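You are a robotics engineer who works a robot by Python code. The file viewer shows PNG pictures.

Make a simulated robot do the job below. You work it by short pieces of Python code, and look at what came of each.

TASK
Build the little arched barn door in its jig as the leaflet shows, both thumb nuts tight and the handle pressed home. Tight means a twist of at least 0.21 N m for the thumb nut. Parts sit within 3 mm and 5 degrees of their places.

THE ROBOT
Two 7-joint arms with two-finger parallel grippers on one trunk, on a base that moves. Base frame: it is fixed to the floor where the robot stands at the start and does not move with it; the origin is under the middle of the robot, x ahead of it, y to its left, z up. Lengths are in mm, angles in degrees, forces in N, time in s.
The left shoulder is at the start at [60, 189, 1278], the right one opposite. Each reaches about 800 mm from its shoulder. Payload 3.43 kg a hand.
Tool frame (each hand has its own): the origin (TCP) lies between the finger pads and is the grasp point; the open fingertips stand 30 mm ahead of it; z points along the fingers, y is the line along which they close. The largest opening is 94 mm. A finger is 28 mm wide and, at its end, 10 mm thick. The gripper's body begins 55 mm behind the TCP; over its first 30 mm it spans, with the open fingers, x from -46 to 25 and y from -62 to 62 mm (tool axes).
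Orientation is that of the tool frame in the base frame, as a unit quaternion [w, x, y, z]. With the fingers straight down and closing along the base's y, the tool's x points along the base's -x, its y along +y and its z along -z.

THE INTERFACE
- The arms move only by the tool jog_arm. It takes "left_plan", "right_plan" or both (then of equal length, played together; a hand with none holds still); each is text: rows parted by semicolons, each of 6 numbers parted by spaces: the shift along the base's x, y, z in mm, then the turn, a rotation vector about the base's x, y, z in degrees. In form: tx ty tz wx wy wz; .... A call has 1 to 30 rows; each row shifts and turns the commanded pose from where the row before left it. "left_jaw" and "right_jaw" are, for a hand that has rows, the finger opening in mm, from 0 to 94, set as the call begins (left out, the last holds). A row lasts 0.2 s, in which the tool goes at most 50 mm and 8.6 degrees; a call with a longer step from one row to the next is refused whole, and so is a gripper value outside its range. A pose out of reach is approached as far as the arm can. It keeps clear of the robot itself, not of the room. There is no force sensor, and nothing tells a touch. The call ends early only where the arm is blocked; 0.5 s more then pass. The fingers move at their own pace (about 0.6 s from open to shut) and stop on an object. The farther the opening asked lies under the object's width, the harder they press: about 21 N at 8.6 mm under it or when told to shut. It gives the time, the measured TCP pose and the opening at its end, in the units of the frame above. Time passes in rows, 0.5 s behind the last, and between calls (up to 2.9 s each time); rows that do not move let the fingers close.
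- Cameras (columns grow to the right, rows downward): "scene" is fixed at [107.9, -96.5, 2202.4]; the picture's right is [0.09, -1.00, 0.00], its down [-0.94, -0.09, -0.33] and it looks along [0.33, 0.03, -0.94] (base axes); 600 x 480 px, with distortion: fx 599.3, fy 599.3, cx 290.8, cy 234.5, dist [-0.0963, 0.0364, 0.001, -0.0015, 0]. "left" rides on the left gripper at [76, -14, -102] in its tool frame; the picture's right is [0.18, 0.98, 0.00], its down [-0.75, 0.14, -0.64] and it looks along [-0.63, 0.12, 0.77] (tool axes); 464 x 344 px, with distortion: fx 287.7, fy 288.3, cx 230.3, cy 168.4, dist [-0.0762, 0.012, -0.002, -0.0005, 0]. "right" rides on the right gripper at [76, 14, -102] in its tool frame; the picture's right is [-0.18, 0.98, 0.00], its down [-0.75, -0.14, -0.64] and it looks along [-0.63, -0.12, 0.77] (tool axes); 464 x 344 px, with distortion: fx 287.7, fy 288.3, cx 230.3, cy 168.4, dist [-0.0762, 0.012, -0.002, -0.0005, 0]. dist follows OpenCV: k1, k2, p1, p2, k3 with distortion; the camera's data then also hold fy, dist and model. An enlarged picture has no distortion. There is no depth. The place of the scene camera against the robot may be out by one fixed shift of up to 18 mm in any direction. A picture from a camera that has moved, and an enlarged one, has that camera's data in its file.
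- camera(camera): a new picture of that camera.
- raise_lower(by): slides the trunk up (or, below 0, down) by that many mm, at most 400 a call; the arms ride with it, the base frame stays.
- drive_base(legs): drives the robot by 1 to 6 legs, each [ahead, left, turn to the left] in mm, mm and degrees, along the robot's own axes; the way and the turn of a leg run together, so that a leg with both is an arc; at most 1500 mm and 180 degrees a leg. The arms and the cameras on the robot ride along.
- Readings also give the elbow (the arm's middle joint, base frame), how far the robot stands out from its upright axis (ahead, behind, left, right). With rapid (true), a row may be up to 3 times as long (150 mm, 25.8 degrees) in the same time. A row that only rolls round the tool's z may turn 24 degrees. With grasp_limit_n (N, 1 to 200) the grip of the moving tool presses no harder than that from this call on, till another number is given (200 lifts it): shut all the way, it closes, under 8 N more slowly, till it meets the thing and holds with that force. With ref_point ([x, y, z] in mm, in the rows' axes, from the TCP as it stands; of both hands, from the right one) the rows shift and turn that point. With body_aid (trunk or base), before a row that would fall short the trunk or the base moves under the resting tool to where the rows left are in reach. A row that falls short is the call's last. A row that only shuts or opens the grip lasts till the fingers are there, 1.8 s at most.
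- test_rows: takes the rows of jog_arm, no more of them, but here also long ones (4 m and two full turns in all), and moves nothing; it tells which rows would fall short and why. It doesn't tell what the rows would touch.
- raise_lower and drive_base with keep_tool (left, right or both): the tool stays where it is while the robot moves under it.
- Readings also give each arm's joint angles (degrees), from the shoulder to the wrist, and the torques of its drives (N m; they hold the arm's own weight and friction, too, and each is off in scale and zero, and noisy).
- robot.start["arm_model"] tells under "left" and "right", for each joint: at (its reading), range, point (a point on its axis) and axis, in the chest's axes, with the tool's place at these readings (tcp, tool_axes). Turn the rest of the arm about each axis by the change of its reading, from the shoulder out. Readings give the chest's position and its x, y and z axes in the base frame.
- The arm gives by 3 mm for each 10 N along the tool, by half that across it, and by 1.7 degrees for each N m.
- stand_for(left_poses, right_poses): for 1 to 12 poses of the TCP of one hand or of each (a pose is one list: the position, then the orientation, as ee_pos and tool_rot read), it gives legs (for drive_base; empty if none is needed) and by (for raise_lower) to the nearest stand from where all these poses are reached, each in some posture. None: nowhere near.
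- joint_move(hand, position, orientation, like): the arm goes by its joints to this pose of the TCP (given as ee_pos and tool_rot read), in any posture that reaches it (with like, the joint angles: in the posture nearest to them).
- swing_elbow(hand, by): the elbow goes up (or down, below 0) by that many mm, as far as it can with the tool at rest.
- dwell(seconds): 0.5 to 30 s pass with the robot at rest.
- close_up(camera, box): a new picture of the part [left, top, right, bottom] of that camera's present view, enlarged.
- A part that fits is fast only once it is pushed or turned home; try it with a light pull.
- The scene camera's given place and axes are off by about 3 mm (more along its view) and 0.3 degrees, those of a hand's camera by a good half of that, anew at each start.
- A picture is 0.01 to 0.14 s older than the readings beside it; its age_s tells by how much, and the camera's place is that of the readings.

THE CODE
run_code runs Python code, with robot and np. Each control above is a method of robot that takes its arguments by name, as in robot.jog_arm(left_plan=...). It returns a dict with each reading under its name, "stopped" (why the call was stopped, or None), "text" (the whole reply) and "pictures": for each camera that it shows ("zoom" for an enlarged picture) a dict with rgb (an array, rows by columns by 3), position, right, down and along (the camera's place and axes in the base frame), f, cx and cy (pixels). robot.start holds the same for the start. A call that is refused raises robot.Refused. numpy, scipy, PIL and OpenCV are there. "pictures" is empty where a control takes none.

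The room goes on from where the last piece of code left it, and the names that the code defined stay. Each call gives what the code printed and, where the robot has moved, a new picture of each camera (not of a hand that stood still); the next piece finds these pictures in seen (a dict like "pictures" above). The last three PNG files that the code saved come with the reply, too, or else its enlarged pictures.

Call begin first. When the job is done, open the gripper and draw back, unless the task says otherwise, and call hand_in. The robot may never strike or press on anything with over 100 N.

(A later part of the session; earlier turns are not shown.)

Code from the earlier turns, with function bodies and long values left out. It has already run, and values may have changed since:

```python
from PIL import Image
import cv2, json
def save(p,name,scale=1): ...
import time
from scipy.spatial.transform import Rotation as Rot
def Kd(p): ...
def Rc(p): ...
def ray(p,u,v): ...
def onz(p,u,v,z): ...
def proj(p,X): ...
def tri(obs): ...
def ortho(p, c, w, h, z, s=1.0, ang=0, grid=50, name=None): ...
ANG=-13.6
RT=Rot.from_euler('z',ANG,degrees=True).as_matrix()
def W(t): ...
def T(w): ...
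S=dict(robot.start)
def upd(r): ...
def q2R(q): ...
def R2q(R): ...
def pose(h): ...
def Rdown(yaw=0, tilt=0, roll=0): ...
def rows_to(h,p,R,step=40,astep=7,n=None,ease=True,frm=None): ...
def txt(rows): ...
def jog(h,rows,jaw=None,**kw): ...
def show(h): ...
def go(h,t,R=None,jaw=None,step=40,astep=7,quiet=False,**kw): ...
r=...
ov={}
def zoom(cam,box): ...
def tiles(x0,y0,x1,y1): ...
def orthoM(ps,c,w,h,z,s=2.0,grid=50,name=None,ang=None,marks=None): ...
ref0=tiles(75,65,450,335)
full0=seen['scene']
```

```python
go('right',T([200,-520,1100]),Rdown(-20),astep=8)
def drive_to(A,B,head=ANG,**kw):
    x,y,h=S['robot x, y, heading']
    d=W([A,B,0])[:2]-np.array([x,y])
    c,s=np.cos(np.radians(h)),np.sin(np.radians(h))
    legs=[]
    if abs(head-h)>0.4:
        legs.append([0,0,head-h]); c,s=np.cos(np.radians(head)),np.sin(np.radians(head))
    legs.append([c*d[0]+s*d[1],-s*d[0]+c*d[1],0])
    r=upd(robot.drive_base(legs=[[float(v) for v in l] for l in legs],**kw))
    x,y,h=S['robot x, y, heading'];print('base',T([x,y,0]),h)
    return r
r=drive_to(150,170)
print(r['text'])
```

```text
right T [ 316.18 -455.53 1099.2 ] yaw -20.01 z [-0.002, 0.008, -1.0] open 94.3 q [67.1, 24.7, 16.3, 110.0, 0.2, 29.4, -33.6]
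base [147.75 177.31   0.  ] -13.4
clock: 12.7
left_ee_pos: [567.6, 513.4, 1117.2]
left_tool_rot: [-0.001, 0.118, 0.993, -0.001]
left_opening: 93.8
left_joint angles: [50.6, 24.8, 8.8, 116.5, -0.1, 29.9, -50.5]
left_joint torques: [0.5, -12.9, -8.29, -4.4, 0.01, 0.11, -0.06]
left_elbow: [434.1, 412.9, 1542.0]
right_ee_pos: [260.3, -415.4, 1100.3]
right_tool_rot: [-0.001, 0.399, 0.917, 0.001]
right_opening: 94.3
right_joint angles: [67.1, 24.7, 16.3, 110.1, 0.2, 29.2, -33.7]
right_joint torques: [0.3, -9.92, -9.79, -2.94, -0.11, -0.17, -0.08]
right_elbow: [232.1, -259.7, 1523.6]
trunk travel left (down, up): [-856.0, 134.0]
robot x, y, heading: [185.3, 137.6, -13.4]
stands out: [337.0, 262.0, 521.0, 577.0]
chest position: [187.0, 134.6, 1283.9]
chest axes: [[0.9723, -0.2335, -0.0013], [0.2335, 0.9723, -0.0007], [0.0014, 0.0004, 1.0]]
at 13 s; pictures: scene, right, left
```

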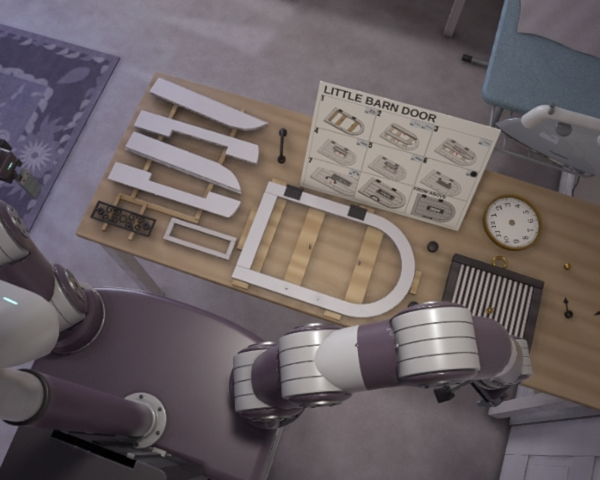

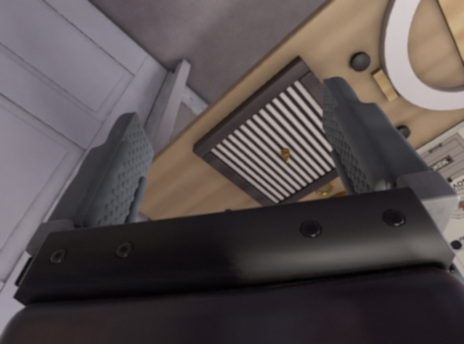

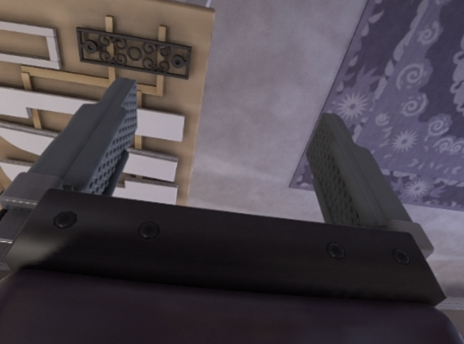

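```python
go('right',[300,-330,1150],Rdown(-20))
go('left',[450,450,1150],Rdown(0))
r=upd(robot.raise_lower(by=-100)); show('left');show('right')
CAMT={'left':np.array([76,-14,-102.]),'right':np.array([76,14,-102.])}
def lookpose(h,target,dist,yaw=0,tilt=20,roll=0,ang=24):
    R=Rdown(yaw,tilt,roll)
    sy=0.09 if h=='left' else -0.09
    d=np.array([-np.sin(np.radians(ang)),sy,np.cos(np.radians(ang))]); d/=np.linalg.norm(d)
    cam=W(target)-R@d*dist
    return T(cam-R@CAMT[h]),R
def cam(h): return robot.camera(camera=h)['pictures'][h]
t,R=lookpose('left',[580,60,812],330,0,20);print(t)
go('left',t,R)
```

```text
right T [ 298.25 -328.27 1149.  ] yaw -20.12 z [0.002, 0.004, -1.0] open 94.3 q [74.4, 13.9, 14.1, 117.2, 0.4, 34.9, -54.5]
left T [ 449.96  451.46 1150.5 ] yaw 0.16 z [-0.001, 0.006, -1.0] open 93.8 q [20.2, 6.2, 11.6, 134.2, -0.6, 28.0, -19.5]
left T [ 449.04  451.45 1048.4 ] yaw 0.05 z [-0.002, 0.002, -1.0] open 93.8 q [20.3, 6.4, 11.1, 134.4, 0.0, 28.2, -20.3]
right T [ 299.   -328.81 1049.8 ] yaw -20.23 z [0.002, 0.004, -1.0] open 94.3 q [74.3, 13.4, 14.7, 116.9, 0.3, 35.0, -54.3]
[ 593.6    44.42 1018.03]
left T [ 552.13  166.5  1027.3 ] yaw -0.03 z [-0.236, -0.002, -0.972] open 93.8 q [-26.6, 36.7, 4.7, 95.6, 7.6, 55.4, 21.5]
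at 19 s; pictures: scene, right, left
```

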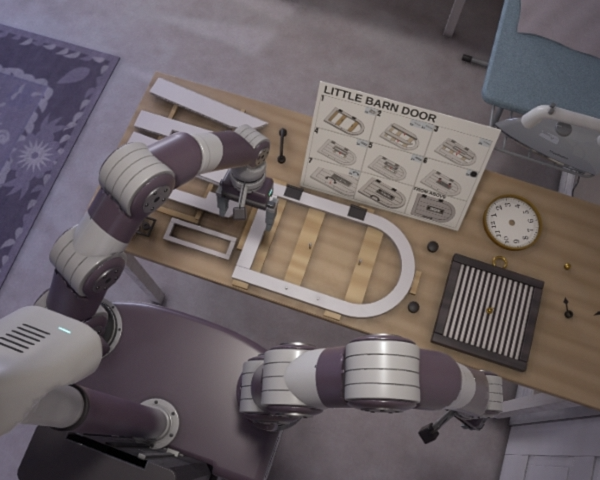

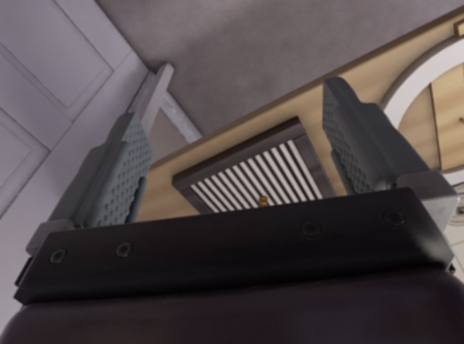

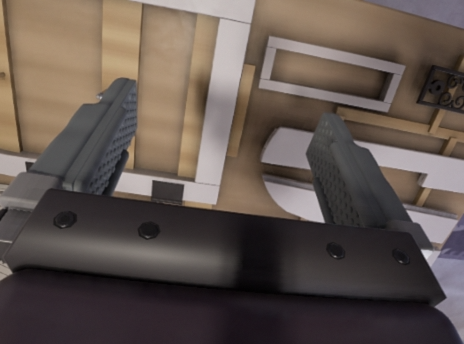

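```python
def go(h,t,R=None,jaw=None,step=40,astep=7,quiet=False,**kw):
    if R is None: R=pose(h)[1]
    r=jog(h,rows_to(h,W(t),R,step,astep),jaw,**kw)
    p,R1=pose(h); e=T(p)-np.asarray(t,float); ea=np.linalg.norm(Rot.from_matrix(R1@R.T).as_rotvec(degrees=True))
    if not quiet: show(h)
    if np.linalg.norm(e)>4 or ea>2:
        print('  !! off by',e,'%.1f deg'%ea, [l for l in r['text'].split('\n') if not l.startswith(('left_','right_','chest','clock','trunk','robot x','stands'))])
    return r
def htiles(h,x0=20,x1=440,y0=0,y1=200,w=116,hh=86):
    out=[]
    xs=np.linspace(x0,x1-w,int(np.ceil((x1-x0-w)/(w-12)))+1); ys=np.linspace(y0,y1-hh,int(np.ceil((y1-y0-hh)/(hh-12)))+1)
    for y in ys:
        for x in xs: out.append(zoom(h,[x,y,x+w,y+hh]))
    return out
V=[]
def view(h):
    t0=time.time(); f=cam(h); v=dict(h=h,full=f,tiles=htiles(h),pose=pose(h),q=S[h+'_joint angles']); V.append(v); print('view',len(V)-1,'%.1fs'%(time.time()-t0)); return v
t,R=lookpose('left',[580,100,812],290,0,0);print(t)
go('left',t,R)
v=view('left')
_=orthoM(v['tiles'],(580,100),400,300,812,s=2.8,name='a.png')
```

```text
[538.52  88.01 973.86]
left T [536.53  88.95 975.4 ] yaw 0.05 z [-0.006, -0.001, -1.0] open 93.8 q [-39.8, 39.2, 9.0, 96.8, 0.3, 35.2, 39.5]
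view 0 11.6s
at 21 s; pictures: scene, left, a.png
```

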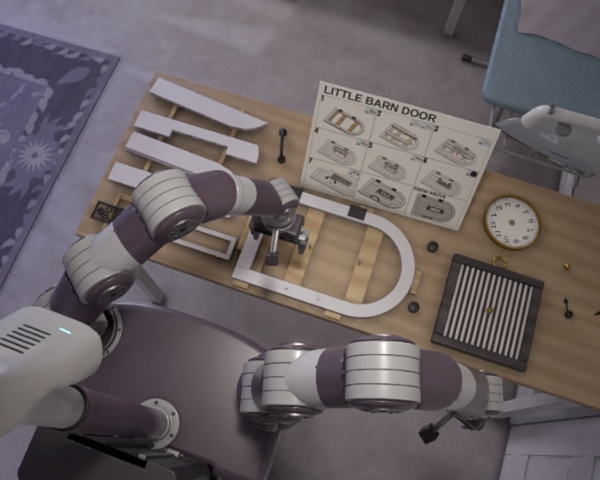

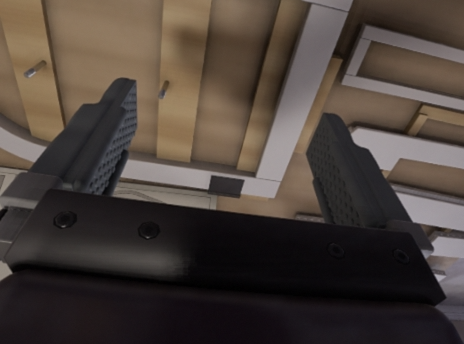

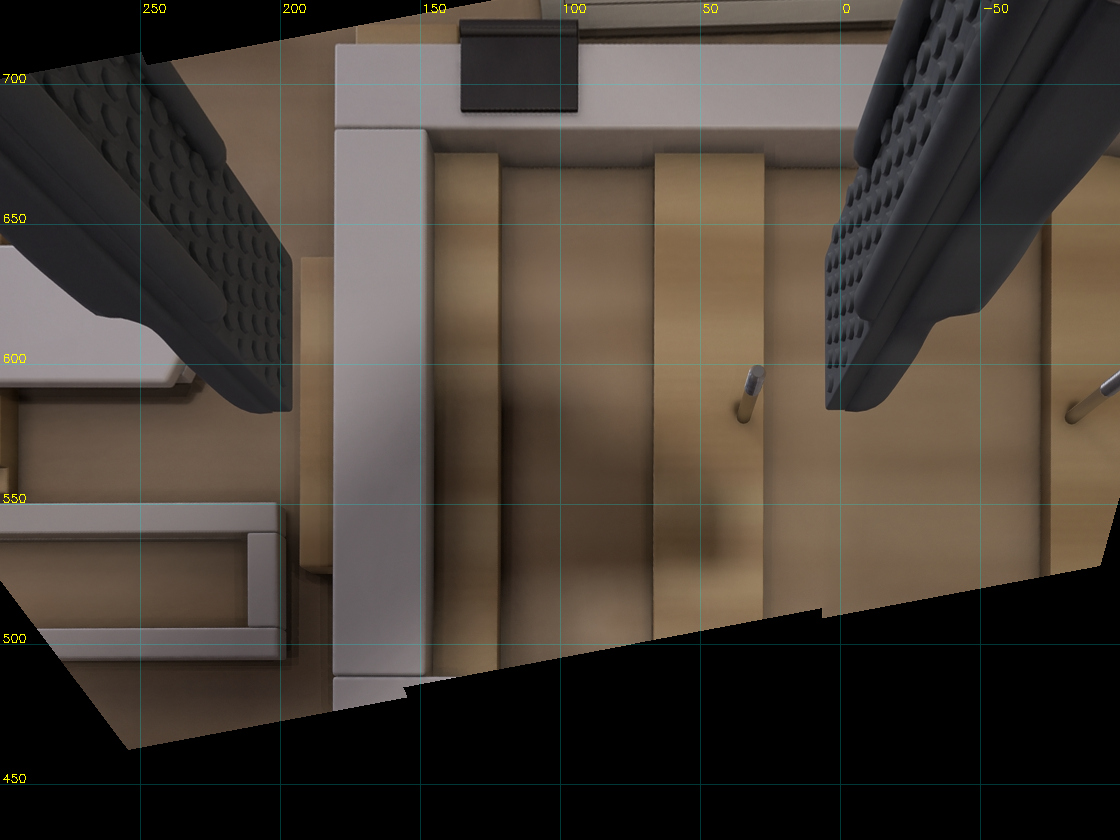

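```python
for tg,d,yaw in [([520,80,797],270,0),([580,90,797],290,-90),([560,110,797],290,-170),([570,110,797],290,80)]:
    t,R=lookpose('left',tg,d,yaw,0)
    cur=np.degrees(np.arctan2(-(RT.T@pose('left')[1])[0,1],(RT.T@pose('left')[1])[1,1]))
    if abs(yaw-cur)>150: go('left',t,Rdown((yaw+cur)/2),quiet=True)
    go('left',t,R)
    v=view('left')
ims=[orthoM(v['tiles'],(580,100),300,300,797,s=2,name='t.png') and None if False else None for v in V[1:]]
def montage(vs,c,w,h,z,s,name,cols=2,**kw):
    ims=[]
    for v in vs:
        orthoM(v['tiles'] if isinstance(v,dict) and 'tiles' in v else v,c,w,h,z,s=s,name='/tmp/_t.png',**kw); ims.append(np.array(Image.open('/tmp/_t.png')))
    while len(ims)%cols: ims.append(np.zeros_like(ims[0]))
    Image.fromarray(np.vstack([np.hstack(ims[i:i+cols]) for i in range(0,len(ims),cols)])).save(name)
montage(V[1:5],(580,100),300,300,797,2,'a.png')
```

```text
left T [484.57  69.39 943.1 ] yaw 0.16 z [0.003, 0.006, -1.0] open 93.8 q [-47.0, 39.0, 12.9, 100.9, -0.8, 27.1, 47.8]
view 1 12.5s
left T [571.33 129.68 956.  ] yaw -90.30 z [-0.006, 0.002, -1.0] open 93.8 q [-32.7, 41.2, 11.3, 94.0, 0.1, 33.8, -57.8]
  !! off by [ 3.32 -1.8  -2.86] 0.5 deg ["left joints allow a turn about the tool's z of: [110.0, -230.0]"]
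view 2 11.8s
left T [597.29 130.82 959.3 ] yaw -169.95 z [-0.005, -0.003, -1.0] open 93.8 q [-30.7, 43.9, 10.4, 88.0, 0.4, 37.7, -139.6]
view 3 12.7s
left T [574.66  67.42 959.8 ] yaw 79.77 z [-0.0, 0.011, -1.0] open 93.8 q [-39.1, 45.3, 12.0, 81.5, -0.6, 41.4, 119.3]
view 4 12.0s
at 35 s; pictures: scene, left, _t.png, a.png
```

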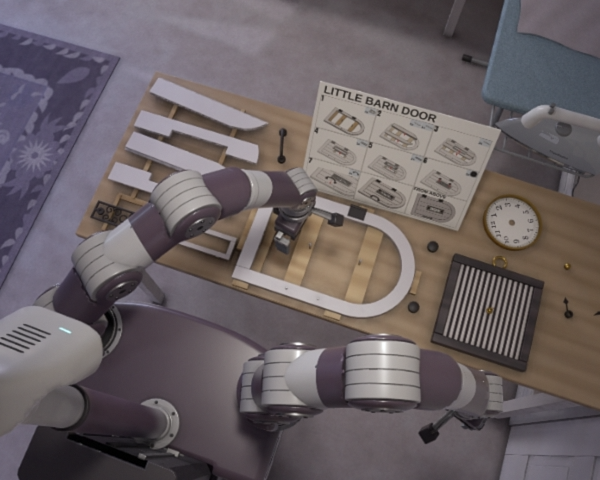

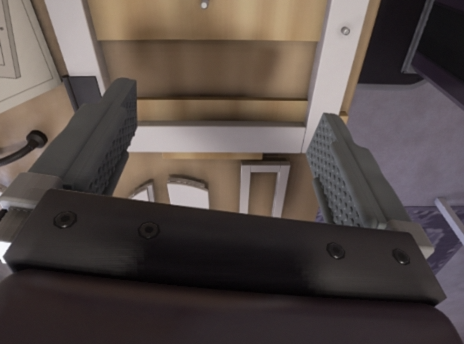

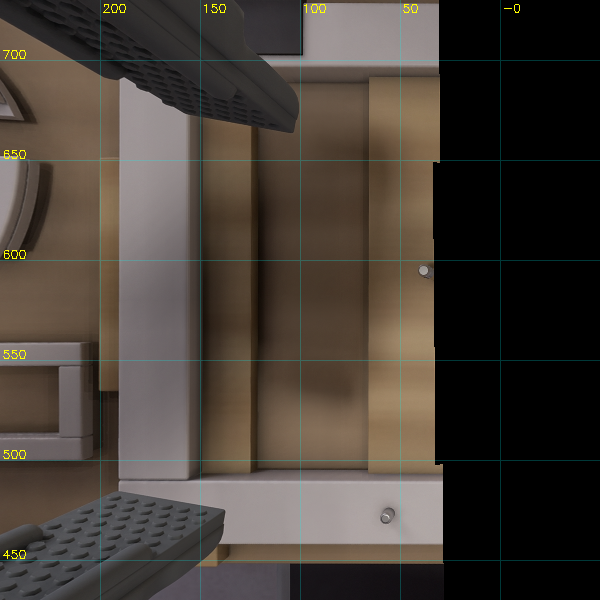

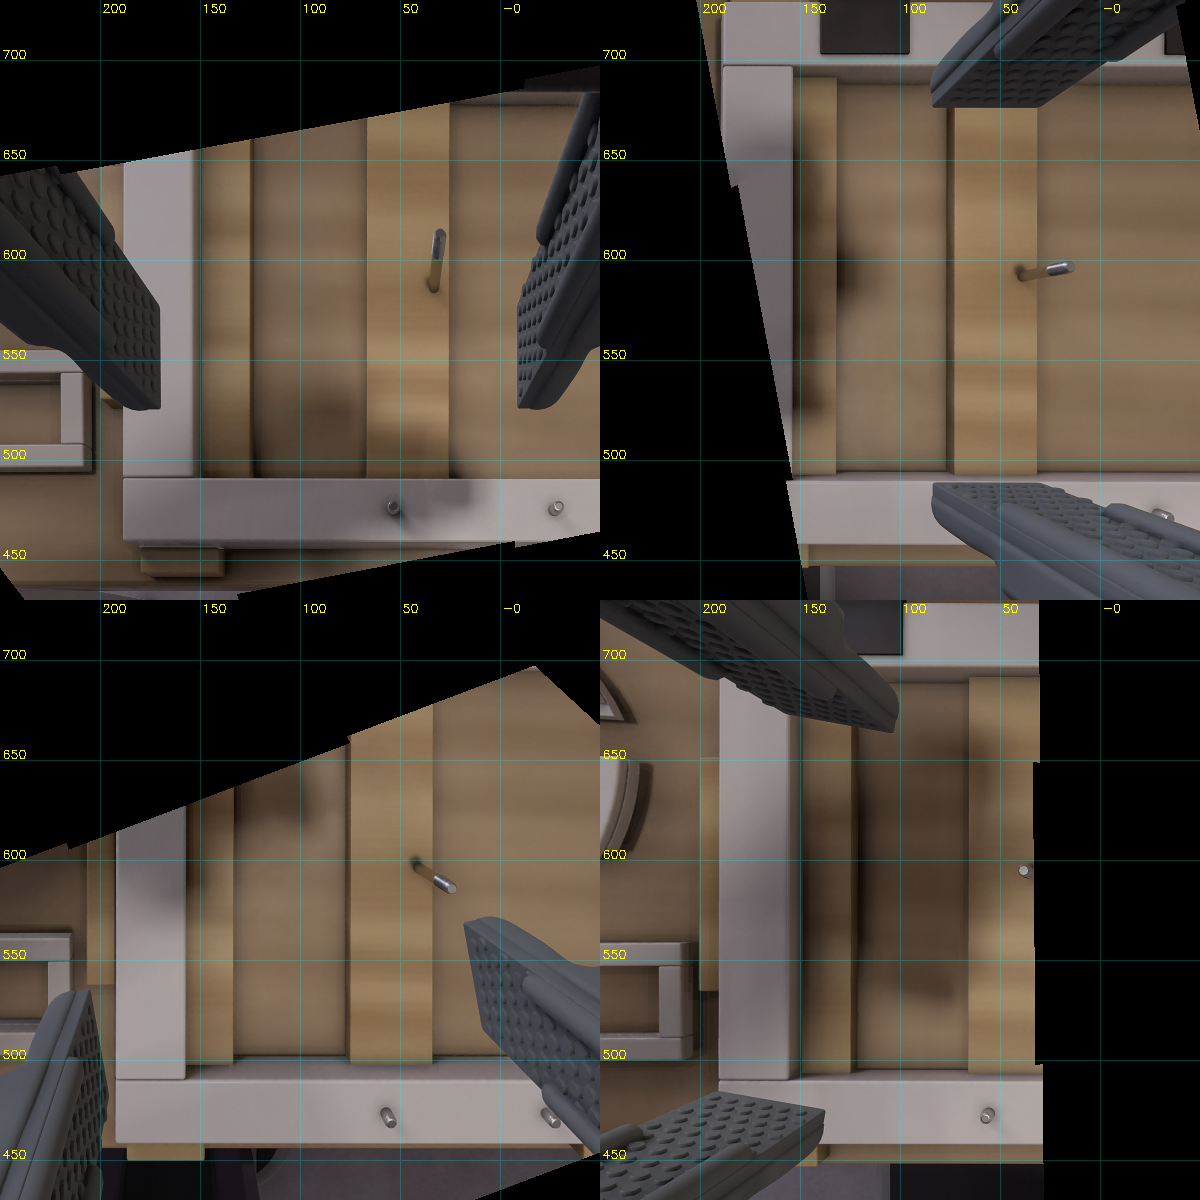

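```python
from scipy import ndimage as ndi
from scipy.optimize import least_squares
import io
def orthoI(ps,c,w,h,z,s,**kw):
    global _last
    import builtins
    class _Cap: pass
    im=orthoM(ps,c,w,h,z,s=s,name='/tmp/_t.bmp',**kw); return np.array(Image.open('/tmp/_t.bmp'))
def montage(vs,c,w,h,z,s,name,cols=2,**kw):
    ims=[orthoI(v['tiles'] if isinstance(v,dict) and 'tiles' in v else v,c,w,h,z,s,**kw) for v in vs]
    mont(ims,name,cols)
def mont(ims,name,cols=2):
    ims=list(ims)
    while len(ims)%cols: ims.append(np.zeros_like(ims[0]))
    Image.fromarray(np.vstack([np.hstack(ims[i:i+cols]) for i in range(0,len(ims),cols)])).save(name)
ims=[]
for c,z in [((594,37),817),((474,55),803),((490,156),797),((490,190),797),((697,156),797)]:
    for v in V[:5]: ims.append(orthoI(v['tiles'],c,20,20,z,10,grid=5))
mont(ims,'a.png',5)
```

```text
at 35 s; pictures: a.png
```

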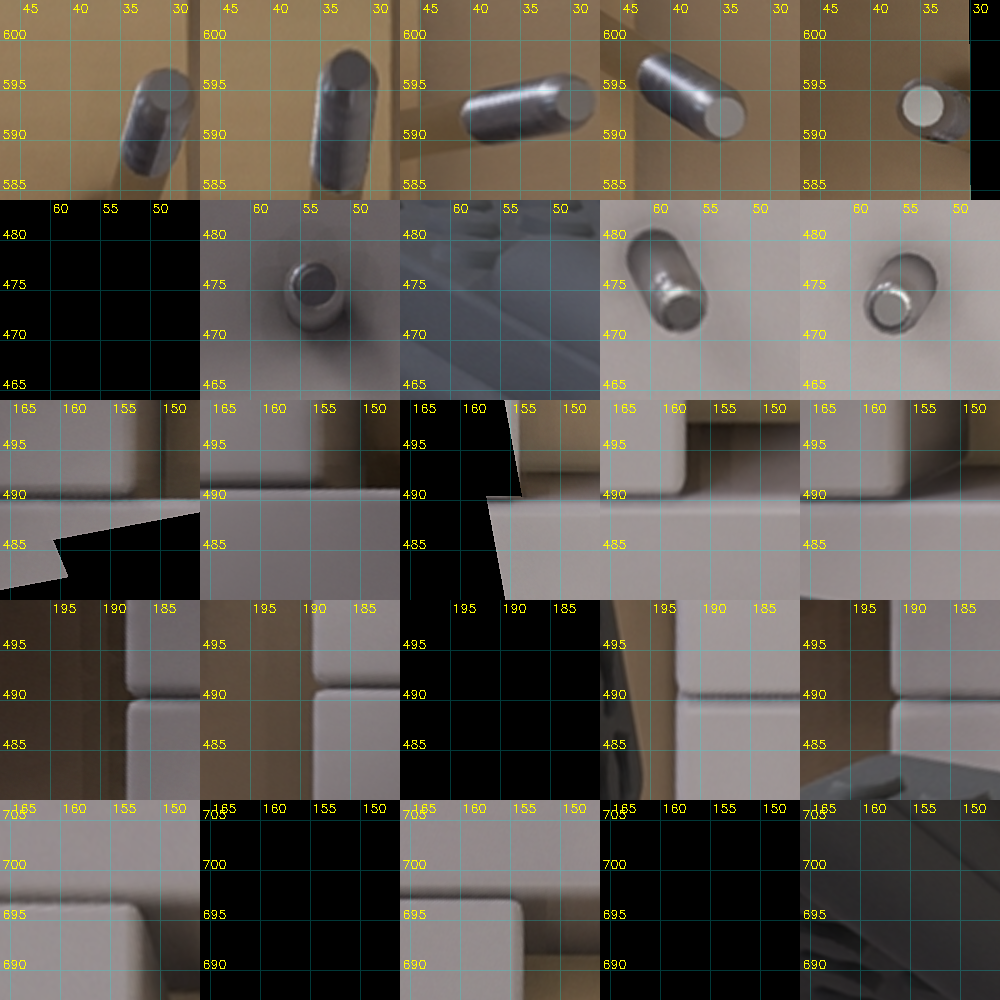

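```python
OBS=[]  # (name, picture-like camera, hand, tool pose, apparent world point)
def addobs(name,v,t):
    p=v['full']; OBS.append(dict(n=name,h=v['h'],o=np.array(p['position'],float),d=(W(t)-p['position'])/np.linalg.norm(W(t)-p['position']),pose=v.get('pose'),vid=id(v)))
for i,(a,b) in {0:(594.9,30.2),1:(597.1,32.0),2:(593.7,29.5),3:(592.3,34.6),4:(593.4,34.7)}.items(): addobs('stud1',V[i],[a,b,817])
for i,(a,b) in {1:(475.5,53.5),3:(472.7,56.9),4:(473.2,56.1)}.items(): addobs('pin1',V[i],[a,b,803])
for i,(a,b) in {0:(490.0,187.3),1:(491.1,188.7),3:(490.3,192.4),4:(490.2,190.9)}.items(): addobs('jo',V[i],[a,b,797])
for i,(a,b) in {0:(696.7,151.9),2:(697.2,153.7)}.items(): addobs('jfi',V[i],[a,b,797])
CAL={'left':np.zeros(6),'right':np.zeros(6),'scene':np.zeros(6)}
def corr(h,o,d,Rt,c):
    if h=='scene': Rt=np.eye(3)
    return o+Rt@c[:3], Rt@Rot.from_rotvec(c[3:],degrees=True).apply(Rt.T@d)
def bundle(sig=0.4):
    names=sorted({o['n'] for o in OBS}); hs=['left','right','scene']
    X0=[]
    for n in names:
        A=np.zeros((3,3));b=np.zeros(3)
        for o in OBS:
            if o['n']==n: M=np.eye(3)-np.outer(o['d'],o['d']);A+=M;b+=M@o['o']
        X0.append(np.linalg.solve(A,b))
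    def f(x,raw=False):
        res=[]
        for o in OBS:
            c=x[6*hs.index(o['h']):][:6]; X=x[18+3*names.index(o['n']):][:3]
            oo,d=corr(o['h'],o['o'],o['d'],o['pose'][1] if o['pose'] else None,c)
            e=(X-oo)-d*(d@(X-oo)); res.append(e/sig)
        if raw: return np.array(res)*sig
        pr=np.r_[[1.7]*3,[0.17]*3,[1.7]*3,[0.17]*3,[11]*3,[0.3]*3]
        return np.r_[np.ravel(res),x[:18]/pr]
    s=least_squares(f,np.r_[np.zeros(18),np.ravel(X0)])
    for i,h in enumerate(hs): CAL[h]=s.x[6*i:6*i+6]; print(h,CAL[h])
    res=f(s.x,True); out={}
    for i,n in enumerate(names):
        out[n]=T(s.x[18+3*i:][:3]); print(n,out[n],[round(float(np.linalg.norm(res[j])),2) for j,o in enumerate(OBS) if o['n']==n])
    return out
PT=bundle()
for v in V:
    p,R=v['pose']; print(R.T@(v['full']['position']-p), (R.T@Rc(v['full'])).round(3).ravel().tolist())
```

```text
left [-0.18  0.84  0.18 -0.11 -0.13 -0.14]
right [ 0. -0. -0.  0.  0. -0.]
scene [ 0. -0.  0.  0. -0.  0.]
jfi [697.94 153.66 797.54] [0.57, 0.57]
jo [490.36 189.36 799.15] [1.32, 0.53, 1.12, 1.38]
pin1 [474.47  55.64 807.08] [0.88, 0.88, 1.0]
stud1 [593.18  34.08 822.61] [1.32, 0.19, 1.7, 1.57, 1.6]
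[  77.16  -14.93 -101.53] [0.185, -0.754, -0.631, 0.983, 0.141, 0.119, -0.0, -0.642, 0.767]
[  76.67  -14.87 -101.05] [0.185, -0.753, -0.632, 0.983, 0.142, 0.119, 0.0, -0.643, 0.766]
[  77.4   -13.42 -101.86] [0.187, -0.753, -0.631, 0.982, 0.144, 0.119, 0.001, -0.642, 0.767]
[  77.27  -15.63 -100.89] [0.185, -0.755, -0.629, 0.983, 0.143, 0.117, 0.001, -0.64, 0.769]
[  75.76  -13.05 -102.18] [0.185, -0.754, -0.63, 0.983, 0.141, 0.12, -0.002, -0.641, 0.767]
at 35 s; pictures: none, as the robot has not moved
```

```python
r=robot.camera(camera='left');print(r['text']);p=r['pictures']['left'];print(p['position'],S['left_ee_pos'])
for i in range(4):
    r=upd(robot.dwell(seconds=1.0)); p=cam('left'); pp,R=pose('left')
    print(S['left_ee_pos'],S['left_tool_rot'],S['chest position'],p['position'],R.T@(p['position']-pp),p['along'].tolist(),S['left_joint torques'])
for i in range(4):
    r=jog('left',[np.zeros(6)]); p=cam('left'); pp,R=pose('left')
    print(S['left_ee_pos'],S['left_tool_rot'],S['chest position'],p['position'],R.T@(p['position']-pp),p['along'].tolist(),S['left_joint torques'])
print(r['pictures'].keys())
```

```text
taken
[ 555.5 -145.3 1061.1] [574.4, -69.6, 959.8]
[574.3, -69.5, 959.8] [0.004, -0.545, 0.838, 0.004] [187.4, 131.0, 1179.6] [ 555.  -144.8 1060.9] [  75.53  -12.66 -101.97] [0.15, 0.6317, -0.7606] [0.35, -17.65, -10.49, -5.34, -0.01, -0.03, -0.04]
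[574.3, -69.5, 959.8] [0.004, -0.545, 0.838, 0.004] [187.4, 131.0, 1179.6] [ 555.  -144.8 1060.9] [  75.53  -12.66 -101.97] [0.15, 0.6317, -0.7606] [0.3, -17.79, -10.38, -5.35, -0.01, -0.05, -0.03]
[574.3, -69.5, 959.8] [0.004, -0.545, 0.838, 0.004] [187.4, 131.0, 1179.6] [ 555.  -144.8 1060.9] [  75.53  -12.66 -101.97] [0.15, 0.6317, -0.7606] [0.32, -17.79, -10.48, -5.43, 0.0, -0.03, -0.03]
[574.3, -69.5, 959.8] [0.004, -0.545, 0.838, 0.004] [187.4, 131.0, 1179.6] [ 555.  -144.8 1060.9] [  75.53  -12.66 -101.97] [0.15, 0.6317, -0.7606] [0.33, -17.86, -10.47, -5.42, -0.01, -0.02, -0.03]
[574.3, -69.5, 959.8] [0.004, -0.545, 0.838, 0.004] [187.4, 131.0, 1179.6] [ 555.  -144.8 1060.9] [  75.53  -12.66 -101.97] [0.15, 0.6317, -0.7606] [0.34, -17.85, -10.49, -5.27, -0.01, 0.02, -0.03]
[574.3, -69.5, 959.8] [0.004, -0.545, 0.838, 0.004] [187.4, 131.0, 1179.6] [ 555.  -144.8 1060.9] [  75.53  -12.66 -101.97] [0.15, 0.6317, -0.7606] [0.32, -17.74, -10.47, -5.33, 0.0, -0.03, -0.03]
[574.3, -69.5, 959.8] [0.004, -0.545, 0.838, 0.004] [187.4, 131.0, 1179.6] [ 555.  -144.8 1060.9] [  75.53  -12.66 -101.97] [0.15, 0.6317, -0.7606] [0.35, -17.75, -10.4, -5.35, 0.0, -0.04, -0.03]
[574.3, -69.5, 959.8] [0.004, -0.545, 0.838, 0.004] [187.4, 131.0, 1179.6] [ 555.  -144.8 1060.9] [  75.53  -12.66 -101.97] [0.15, 0.6317, -0.7606] [0.32, -17.71, -10.44, -5.24, 0.02, 0.01, -0.03]
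dict_keys([])
at 41 s; pictures: scene
```

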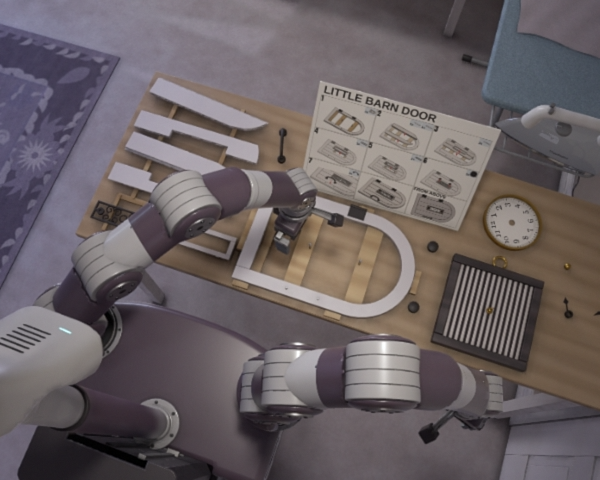

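```python
CMD={h:list(pose(h)) for h in('left','right')}
LOG={'left':[],'right':[]}
def resync(h): CMD[h]=list(pose(h)); LOG[h].clear()
def jog(h,rows,jaw=None,log=True,**kw):
    for i in range(0,len(rows),30):
        rr=[np.round(x,3) for x in rows[i:i+30]]
        a={h+'_plan':txt(rr)}
        if jaw is not None: a[h+'_jaw']=jaw
        r=upd(robot.jog_arm(**a,**kw))
        for x in rr:
            CMD[h][0]=CMD[h][0]+x[:3]; CMD[h][1]=Rot.from_rotvec(x[3:],degrees=True).as_matrix()@CMD[h][1]
        p,R=pose(h); e=np.r_[T(p-CMD[h][0]),T(Rot.from_matrix(R@CMD[h][1].T).as_rotvec(degrees=True))]
        S[h+'_err']=e
        if r.get('stopped') or np.linalg.norm(e[:3])>8 or np.linalg.norm(e[3:])>3:
            print('  !! off by',e,[l for l in r['text'].split('\n') if not l.startswith(('left_','right_','chest','clock','trunk','robot x','stands'))]); resync(h); r['short']=True; break
        if log: LOG[h].append(e)
    return r
def yawof(R):
    Rt=RT.T@R; return np.degrees(np.arctan2(-Rt[0,1],Rt[1,1]))
def show(h):
    p,R=pose(h)
    print(h,'cmd',T(CMD[h][0]),'%.1f'%yawof(CMD[h][1]),'err',S.get(h+'_err'),'open',S[h+'_opening'],'q',S[h+'_joint angles'])
def go(h,t,R=None,jaw=None,step=40,astep=7,quiet=False,settle=1,n=None,**kw):
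    if R is None: R=CMD[h][1]
    rows=rows_to(h,W(t),R,step,astep,frm=CMD[h],n=n)+[np.zeros(6)]*settle
    r=jog(h,rows,jaw,**kw)
    if not quiet: show(h)
    return r
def at(h): return T(CMD[h][0])
def rel(h,d,**kw): return go(h,at(h)+np.asarray(d,float),**kw)
def recenter(h,n=8):
    e=np.mean(LOG[h][-n:],0); CMD[h][0]=CMD[h][0]+W(e[:3]); CMD[h][1]=Rot.from_rotvec(W(e[3:]),degrees=True).as_matrix()@CMD[h][1]
    LOG[h][:]=[x-e for x in LOG[h]]; print('recentred',e)
go('left',[560,300,960],Rdown(0))
go('left',[600,450,940],Rdown(0)); v=view('left')
go('left',[620,660,940],Rdown(-90))
go('left',[640,640,850],Rdown(-90)); v=view('left')
save(zoom('left',[110,0,350,180]),'a.png',2)
```

```text
left cmd [560.   299.99 960.  ] -0.0 err [-0.58 -1.17  2.3  -0.38  0.3  -0.29] open 93.8 q [-9.9, 27.5, 20.9, 107.7, 1.0, 24.3, 8.7]
left cmd [600. 450. 940.] -0.0 err [-0.46 -4.02  0.2  -0.17  0.44 -0.07] open 93.8 q [12.2, 36.5, 19.1, 96.7, 0.4, 28.2, -12.7]
view 5 11.0s
left cmd [620.01 660.   940.  ] -90.0 err [-2.01 -0.69  0.8   0.58  0.56  0.11] open 93.8 q [35.6, 54.7, 9.3, 70.1, -0.9, 46.0, -124.9]
left cmd [640. 640. 850.] -90.0 err [-2.36  0.19  3.4   0.42  0.54  0.2 ] open 93.8 q [32.6, 67.3, 10.4, 61.6, -1.0, 40.8, -121.8]
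view 6 11.1s
at 50 s; pictures: scene, left, a.png
```

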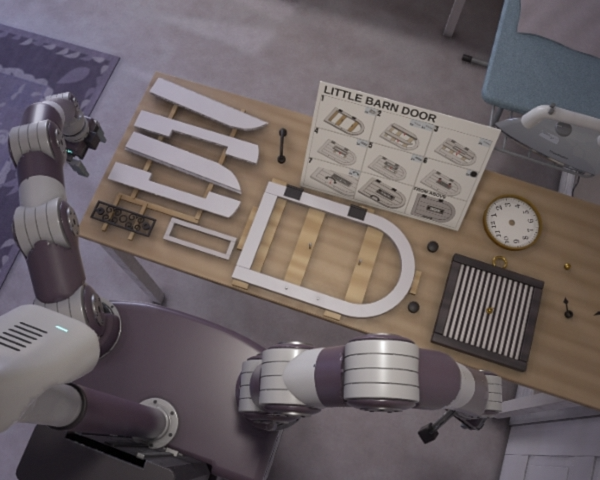

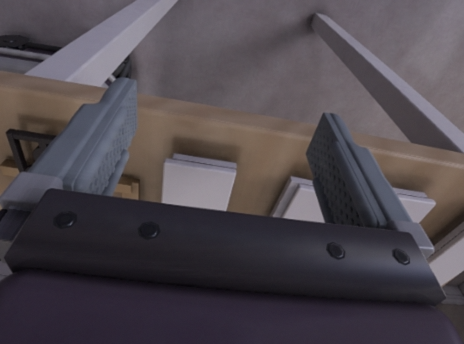

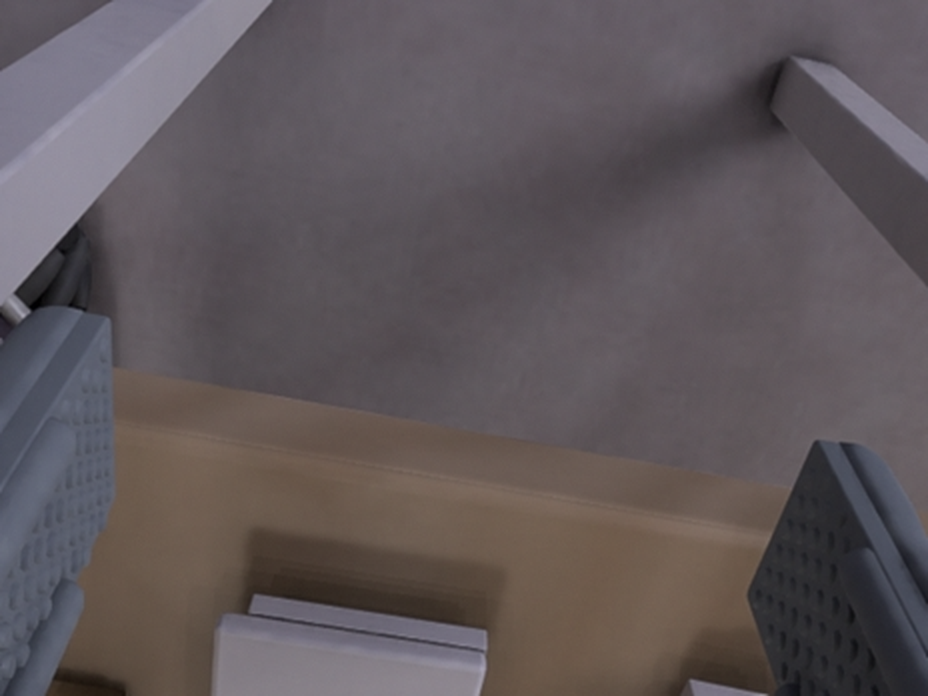

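```python
def orthoV(ps,B,c,w,h,s,name=None):
    # view onto the vertical plane at B (looking toward -B): right = -A ... c=(A,z)
    Wd,H=int(w*s),int(h*s); jj,ii=np.meshgrid(np.arange(Wd),np.arange(H))
    A=c[0]+(jj-Wd/2)/s; Z=c[1]+(H/2-ii)/s
    X=np.stack([A,np.full(A.shape,float(B)),Z],-1)@RT.T
    acc=np.zeros((H,Wd,3));ws=np.zeros((H,Wd))
    for p in ps:
        uv=proj(p,X).reshape(H,Wd,2).astype(np.float32); hh,ww=p['rgb'].shape[:2]
        wt=np.clip(np.minimum(np.minimum(uv[...,0],ww-1-uv[...,0]),np.minimum(uv[...,1],hh-1-uv[...,1])),0,40)
        if wt.max()<=0: continue
        acc+=cv2.remap(np.asarray(p['rgb']).astype(np.uint8),uv[...,0],uv[...,1],cv2.INTER_CUBIC)*wt[...,None];ws+=wt
    im=(acc/np.maximum(ws,1e-6)[...,None]).astype(np.uint8)
    for a in np.arange(np.ceil(A.min()/10)*10,A.max(),10):
        j=int(round((a-c[0])*s+Wd/2)); cv2.line(im,(j,0),(j,8),(0,255,255),1); cv2.putText(im,'%g'%a,(j+2,20),0,0.35,(255,255,0),1)
    for z in np.arange(np.ceil(Z.min()/5)*5,Z.max(),5):
        i=int(round(H/2-(z-c[1])*s)); cv2.line(im,(0,i),(8,i),(0,255,255),1); cv2.putText(im,'%g'%z,(10,i+4),0,0.35,(255,255,0),1)
    if name: Image.fromarray(im).save(name)
    return im
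i1=orthoV(V[6]['tiles'],591,(660,795),160,50,7)
go('left',[700,615,850],Rdown(-90)); v=view('left')
i2=orthoV(v['tiles'],588,(720,795),160,50,7)
mont([i1,i2],'a.png',1)
_=orthoM(V[5]['tiles'],(660,430),400,260,800,s=2.8,name='b.png')
```

```text
left cmd [700. 615. 850.] -90.0 err [-0.12  0.12  0.7   0.19  0.43  0.27] open 93.8 q [27.0, 79.4, 2.9, 45.9, -0.4, 52.1, -116.7]
view 7 12.5s
at 51 s; pictures: scene, left, a.png, b.png
```

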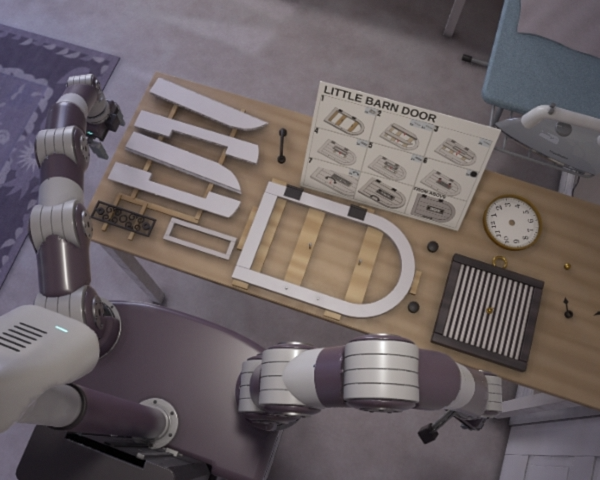

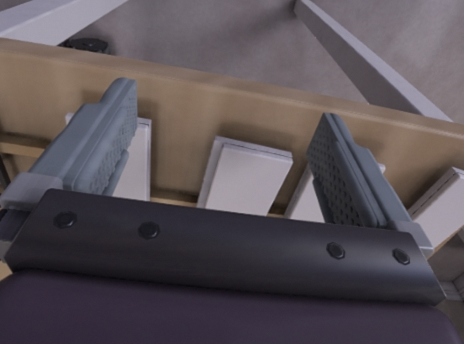

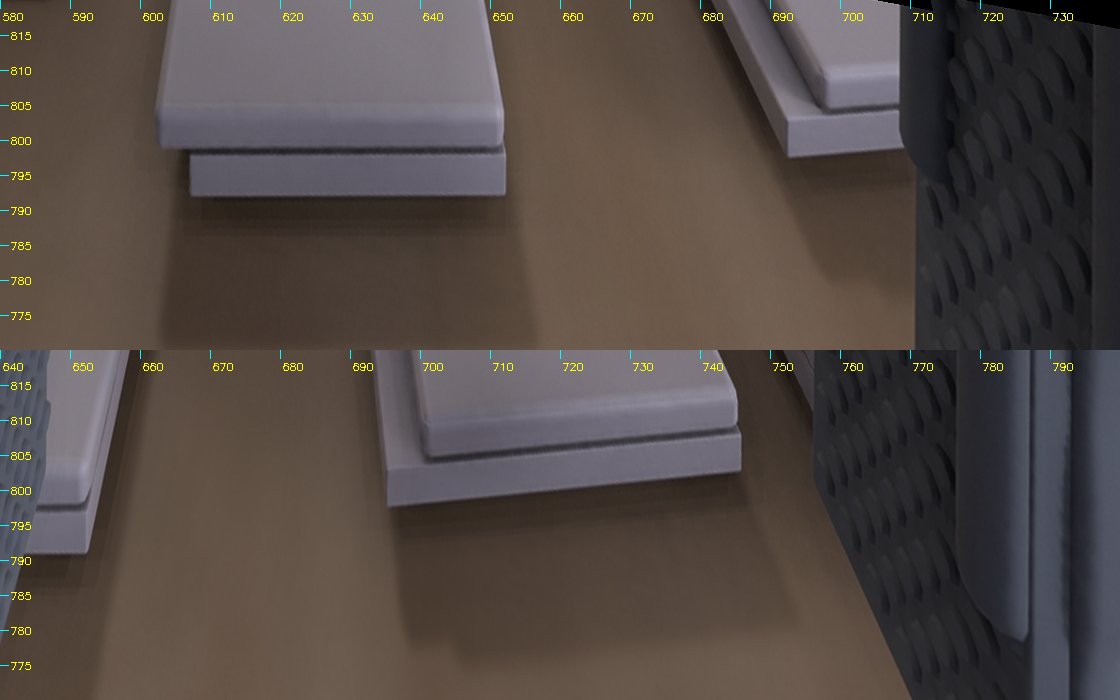

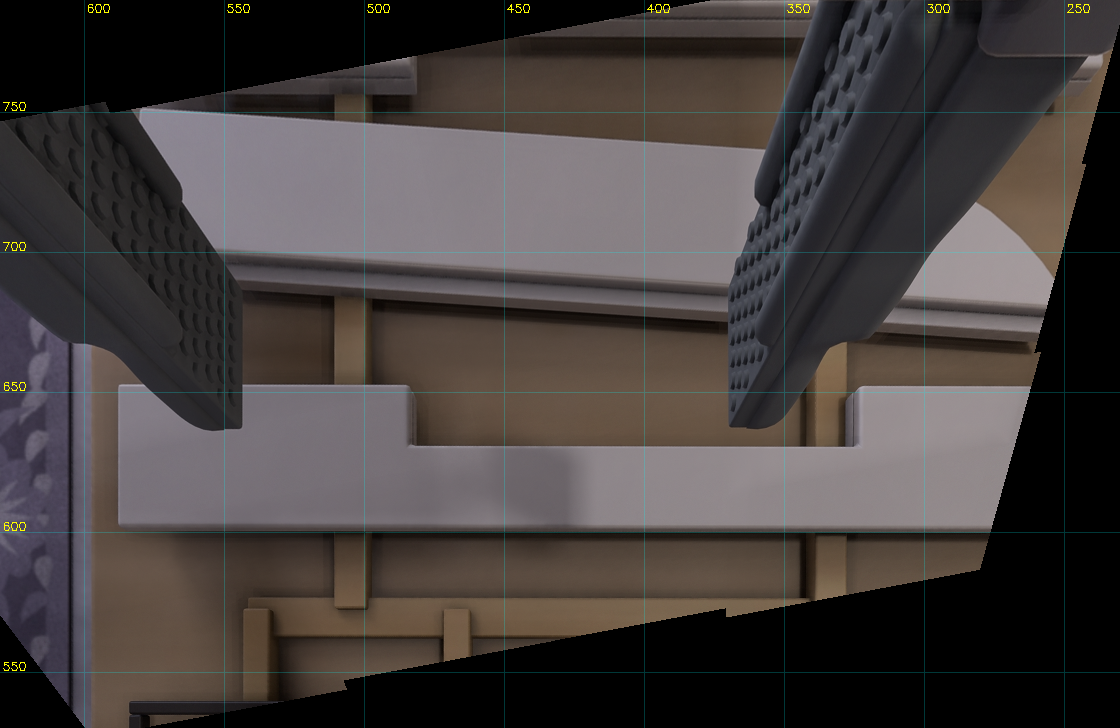

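```python
SV=dict(h='scene',full=full0,tiles=ref0,pose=None)
ims=[]
for c,z in [((582,38),834),((463,59),820),((478,192),812),((682,157),812),((582,-89),834),((463,-21),820)]:
    ims.append(orthoI(ref0,c,20,20,z,10,grid=5))
for c,z in [((636,587),812),((586,587),812),((615,485),812),((615,326),812),((541,387),812),((483,214),812)]:
    ims.append(orthoI(ref0,c,20,20,z,10,grid=5))
for v,c,z in [(V[5],(652,588),803),(V[5],(602,588),803),(V[5],(630,483),803),(V[5],(630,324),803),(V[6],(652,588),803),(V[6],(602,588),803),(V[7],(652,588),803),(V[1],(475,-28),807),(V[3],(475,-28),807),(V[0],(594,-93),822),(V[0],(500,210),787),(V[4],(500,210),787)]:
    ims.append(orthoI(v['tiles'],c,20,20,z,10,grid=5))
mont(ims,'a.png',6)
```

```text
at 51 s; pictures: a.png
```

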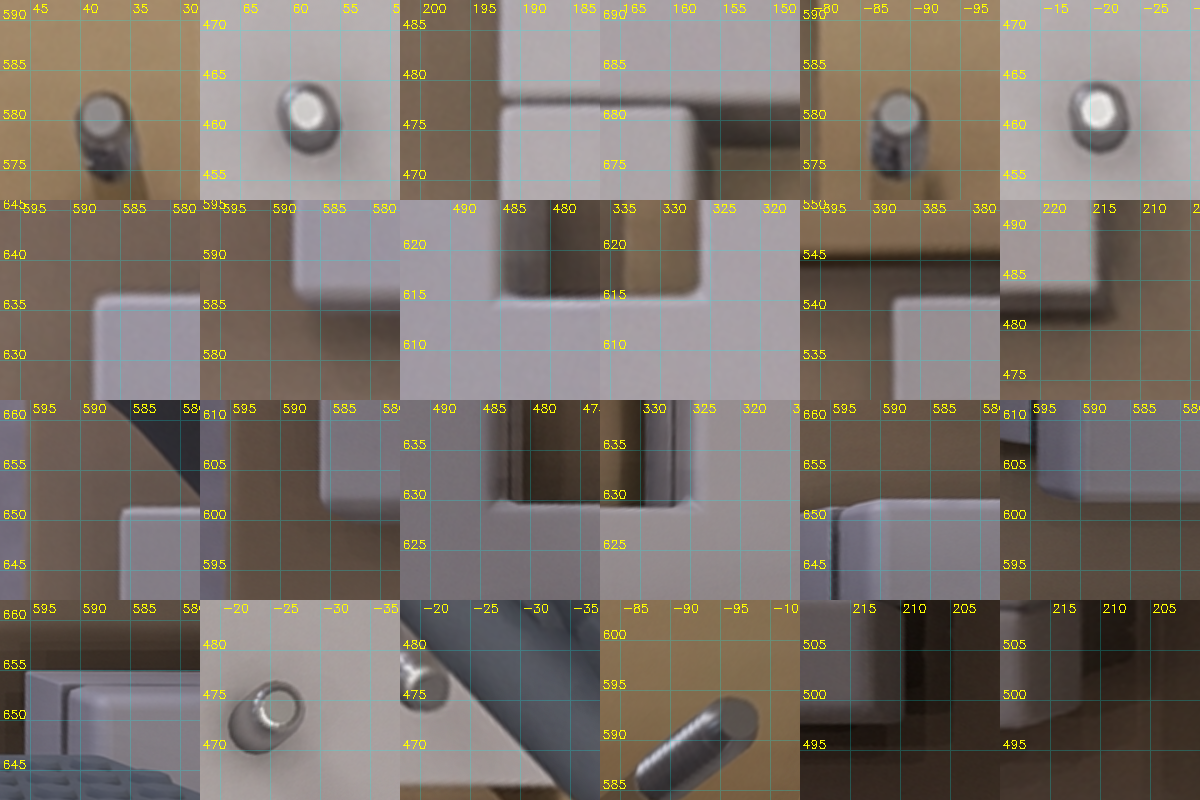

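```python
for n,t in dict(stud1=(580.4,37.7,834),pin1=(461.9,58.4,820),jo=(477.9,192,812),jfi=(681.7,157.4,812),stud2=(580.7,-89,834),pin2=(462,-20.8,820),p4fl=(636.7,587.6,812),p4nl=(586.1,587.6,812),p4n1=(615.3,485,812),p4n2=(615.3,325.8,812)).items(): addobs(n,SV,t)
for n,i,t in [('p4fl',5,(651.2,585.9,803)),('p4nl',5,(601.2,585.9,803)),('p4n1',5,(629.6,483.5,803)),('p4n2',5,(629.3,324.5,803)),('p4fl',6,(652,590.3,803)),('p4nl',6,(601.8,590.3,803)),('p4fl',7,(653.4,588.8,803)),('pin2',1,(474.3,-25.9,807)),('pin2',3,(476.1,-21,807)),('stud2',0,(592,-96.9,822))]: addobs(n,V[i],t)
def bundle(sig=0.25,sp=0.8,sr=0.17):
    names=sorted({o['n'] for o in OBS}); hs=['left','right','scene']; vids=list(dict.fromkeys(o['vid'] for o in OBS if o['h']!='scene'))
    X0=[]
    for n in names:
        A=np.zeros((3,3));b=np.zeros(3)
        for o in OBS:
            if o['n']==n: M=np.eye(3)-np.outer(o['d'],o['d']);A+=M;b+=M@o['o']
        X0.append(np.linalg.solve(A,b))
    k=18+3*len(names)
    def f(x,raw=False):
        res=[]
        for o in OBS:
            c=x[6*hs.index(o['h']):][:6]; X=x[18+3*names.index(o['n']):][:3]
            if o['h']!='scene': c=c+x[k+6*vids.index(o['vid']):][:6]
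            oo,d=corr(o['h'],o['o'],o['d'],o['pose'][1] if o['pose'] else None,c)
            e=(X-oo)-d*(d@(X-oo)); res.append(e/sig)
        if raw: return np.array(res)*sig
        pr=np.r_[[1.7]*3,[0.17]*3,[1.7]*3,[0.17]*3,[11]*3,[0.3]*3]
        return np.r_[np.ravel(res),x[:18]/pr,x[k:]/np.tile([sp]*3+[sr]*3,len(vids))]
    s=least_squares(f,np.r_[np.zeros(18),np.ravel(X0),np.zeros(6*len(vids))])
    sd=np.sqrt(np.diag(np.linalg.inv(s.jac.T@s.jac)))
    for i,h in enumerate(hs): CAL[h]=s.x[6*i:6*i+6]; print(h,CAL[h],'sd',sd[6*i:6*i+6])
    res=f(s.x,True); out={}
    for i,n in enumerate(names):
        out[n]=T(s.x[18+3*i:][:3]); print(n,out[n],sd[18+3*i:][:3],[round(float(np.linalg.norm(res[j])),2) for j,o in enumerate(OBS) if o['n']==n])
    print(s.x[k:].reshape(-1,6))
    return out
PT=bundle()
def fix(p,h,Rt=None,extra=None):
    c=CAL[h]+(0 if extra is None else extra)
    if h=='scene': Rt=np.eye(3)
    q=dict(p); q['position']=np.array(p['position'])+Rt@c[:3]
    dR=Rt@Rot.from_rotvec(c[3:],degrees=True).as_matrix()@Rt.T
    for k in('right','down','along'): q[k]=dR@np.array(p[k])
    return q
```

```text
left [ 0.06  1.09 -0.02 -0.05  0.04  0.14] sd [0.7  0.71 1.68 0.12 0.12 0.11]
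right [ 0. -0. -0. -0.  0. -0.] sd [1.7  1.7  1.7  0.17 0.17 0.17]
scene [ 2.59 -6.7  -1.75  0.09 -0.19 -0.31] sd [5.15 5.09 4.89 0.2  0.21 0.1 ]
jfi [696.89 154.06 797.94] [0.97 0.53 2.54] [0.05, 0.06, 0.11]
jo [490.91 189.93 797.68] [0.54 0.61 2.13] [0.1, 0.06, 0.04, 0.02, 0.14]
p4fl [653.1  588.17 800.31] [0.71 0.89 1.95] [0.05, 0.16, 0.05, 0.06]
p4n1 [631.05 484.81 799.73] [1.39 0.99 3.  ] [0.04, 0.04]
p4n2 [629.9  323.85 800.34] [0.75 0.63 2.1 ] [0.02, 0.02]
p4nl [602.17 588.35 800.35] [0.73 0.91 1.94] [0.14, 0.18, 0.04]
pin1 [474.16  55.14 805.52] [0.67 0.61 2.08] [0.16, 0.16, 0.08, 0.08]
pin2 [473.85 -24.99 805.47] [0.77 0.78 2.11] [0.14, 0.07, 0.17]
stud1 [593.2   33.45 821.01] [0.54 0.64 2.05] [0.12, 0.06, 0.06, 0.15, 0.11, 0.08]
stud2 [592.61 -94.49 821.22] [0.78 1.04 2.22] [0.11, 0.11]
[[-0.61  0.78  0.16 -0.14 -0.07 -0.05]
 [ 0.3   0.32 -0.19 -0.04  0.01  0.06]
 [ 0.05 -0.24  0.46  0.07  0.06  0.03]
 [-0.3   0.9  -0.37 -0.16 -0.05  0.01]
 [ 0.16 -0.72 -0.22  0.13  0.03  0.  ]
 [ 0.07 -0.23 -0.12  0.03 -0.01  0.03]
 [-0.09 -0.11  0.08  0.02 -0.    0.01]
 [ 0.43 -0.46  0.19  0.05  0.07  0.05]]
at 51 s; pictures: none, as the robot has not moved
```

```python
refc=[fix(p,'scene') for p in ref0]
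def sample(ps,X):
    sh=X.shape[:-1]; Xw=X.reshape(-1,3)@RT.T
    acc=np.zeros((len(Xw),3));ws=np.zeros(len(Xw))
    if isinstance(ps,dict): ps=[ps]
    for p in ps:
        uv=proj(p,Xw); hh,ww=p['rgb'].shape[:2]
        wt=np.clip(np.minimum(np.minimum(uv[:,0],ww-1-uv[:,0]),np.minimum(uv[:,1],hh-1-uv[:,1])),0,40)
        m=wt>0
        if not m.any(): continue
        for c in range(3): acc[m,c]+=ndi.map_coordinates(p['rgb'][...,c].astype(float),[uv[m,1],uv[m,0]],order=1)*wt[m]
        ws+=wt
    out=acc/np.maximum(ws,1e-9)[:,None]; out[ws==0]=np.nan
    return out.reshape(*sh,3)
def edge(ps,P,Q,z,rng=3,n=8,half=3,pol=0,sm=0.25,verbose=False):
    P=np.array(P,float);Q=np.array(Q,float);u=(Q-P)/np.linalg.norm(Q-P);nv=np.array([-u[1],u[0]])
    if nv[np.argmax(abs(nv))]<0: nv=-nv
    ts=np.arange(-rng,rng+.01,0.05); pts=[]
    for f in np.linspace(0,1,n):
        c=P+f*(Q-P); XY=c+ts[:,None,None]*nv+np.linspace(-half,half,13)[None,:,None]*u
        pr=sample(ps,np.concatenate([XY,np.full(XY.shape[:2]+(1,),z)],-1)).mean(1)
        if np.isnan(pr).any(): continue
        g=ndi.gaussian_filter1d(pr,sm/0.05,axis=0,order=1,mode='nearest')
        if pol=='dark': gm=-ndi.gaussian_filter1d(pr.sum(1),sm/0.05,mode='nearest')
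        else: gm=np.linalg.norm(g,axis=1) if pol==0 else pol*g.sum(1)
        pts.append(c+ts[np.argmax(gm)]*nv)
    pts=np.array(pts)
    if verbose: print(pts.round(2).tolist())
    return pts
def fitA(pts,B0=0):
    m=np.ones(len(pts),bool)
    for _ in range(3):
        k=np.polyfit(pts[m,1]-B0,pts[m,0],1); r=pts[:,0]-np.polyval(k,pts[:,1]-B0); m=abs(r)<max(0.25,2*np.median(abs(r)))
    return round(k[1],2),round(-np.degrees(np.arctan(k[0])),2),round(float(r[m].std()),2),int(m.sum())
def fitB(pts,A0=593):
    m=np.ones(len(pts),bool)
    for _ in range(3):
        k=np.polyfit(pts[m,0]-A0,pts[m,1],1); r=pts[:,1]-np.polyval(k,pts[:,0]-A0); m=abs(r)<max(0.25,2*np.median(abs(r)))
    return round(k[1],2),round(np.degrees(np.arctan(k[0])),2),round(float(r[m].std()),2),int(m.sum())
print('near in',fitA(edge(refc,(490.5,140),(490,-80),798)))
print('far in',fitA(edge(refc,(696.5,140),(696,-80),798,pol=1)))
print('near out',fitA(edge(refc,(459,180),(458,-80),798,pol=1)))
print('far out',fitA(edge(refc,(728,90),(727.5,-20),798)))
print('left in',fitB(edge(refc,(500,155),(690,154),798,pol=1)))
print('left out',fitB(edge(refc,(470,190),(720,189),798)))
print('arch',edge(refc,(590,-198),(596,-198),798,n=3,half=1,rng=4))
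_=orthoM(refc,(695,400),440,480,800.3,s=2.4,name='a.png')
_=orthoM(refc,(590,-30),500,300,798,s=2.4,name='b.png')
```

```text
near in (np.float64(489.87), np.float64(-0.25), 0.02, 8)
far in (np.float64(696.29), np.float64(-0.23), 0.03, 8)
near out (np.float64(458.26), np.float64(-0.26), 0.02, 8)
far out (np.float64(727.77), np.float64(-0.25), 0.02, 8)
left in (np.float64(154.73), np.float64(-0.26), 0.02, 8)
left out (np.float64(189.46), np.float64(-0.27), 0.02, 8)
arch [[ 590.   -198.6 ]
 [ 593.   -198.7 ]
 [ 596.   -198.45]]
at 51 s; pictures: a.png, b.png
```

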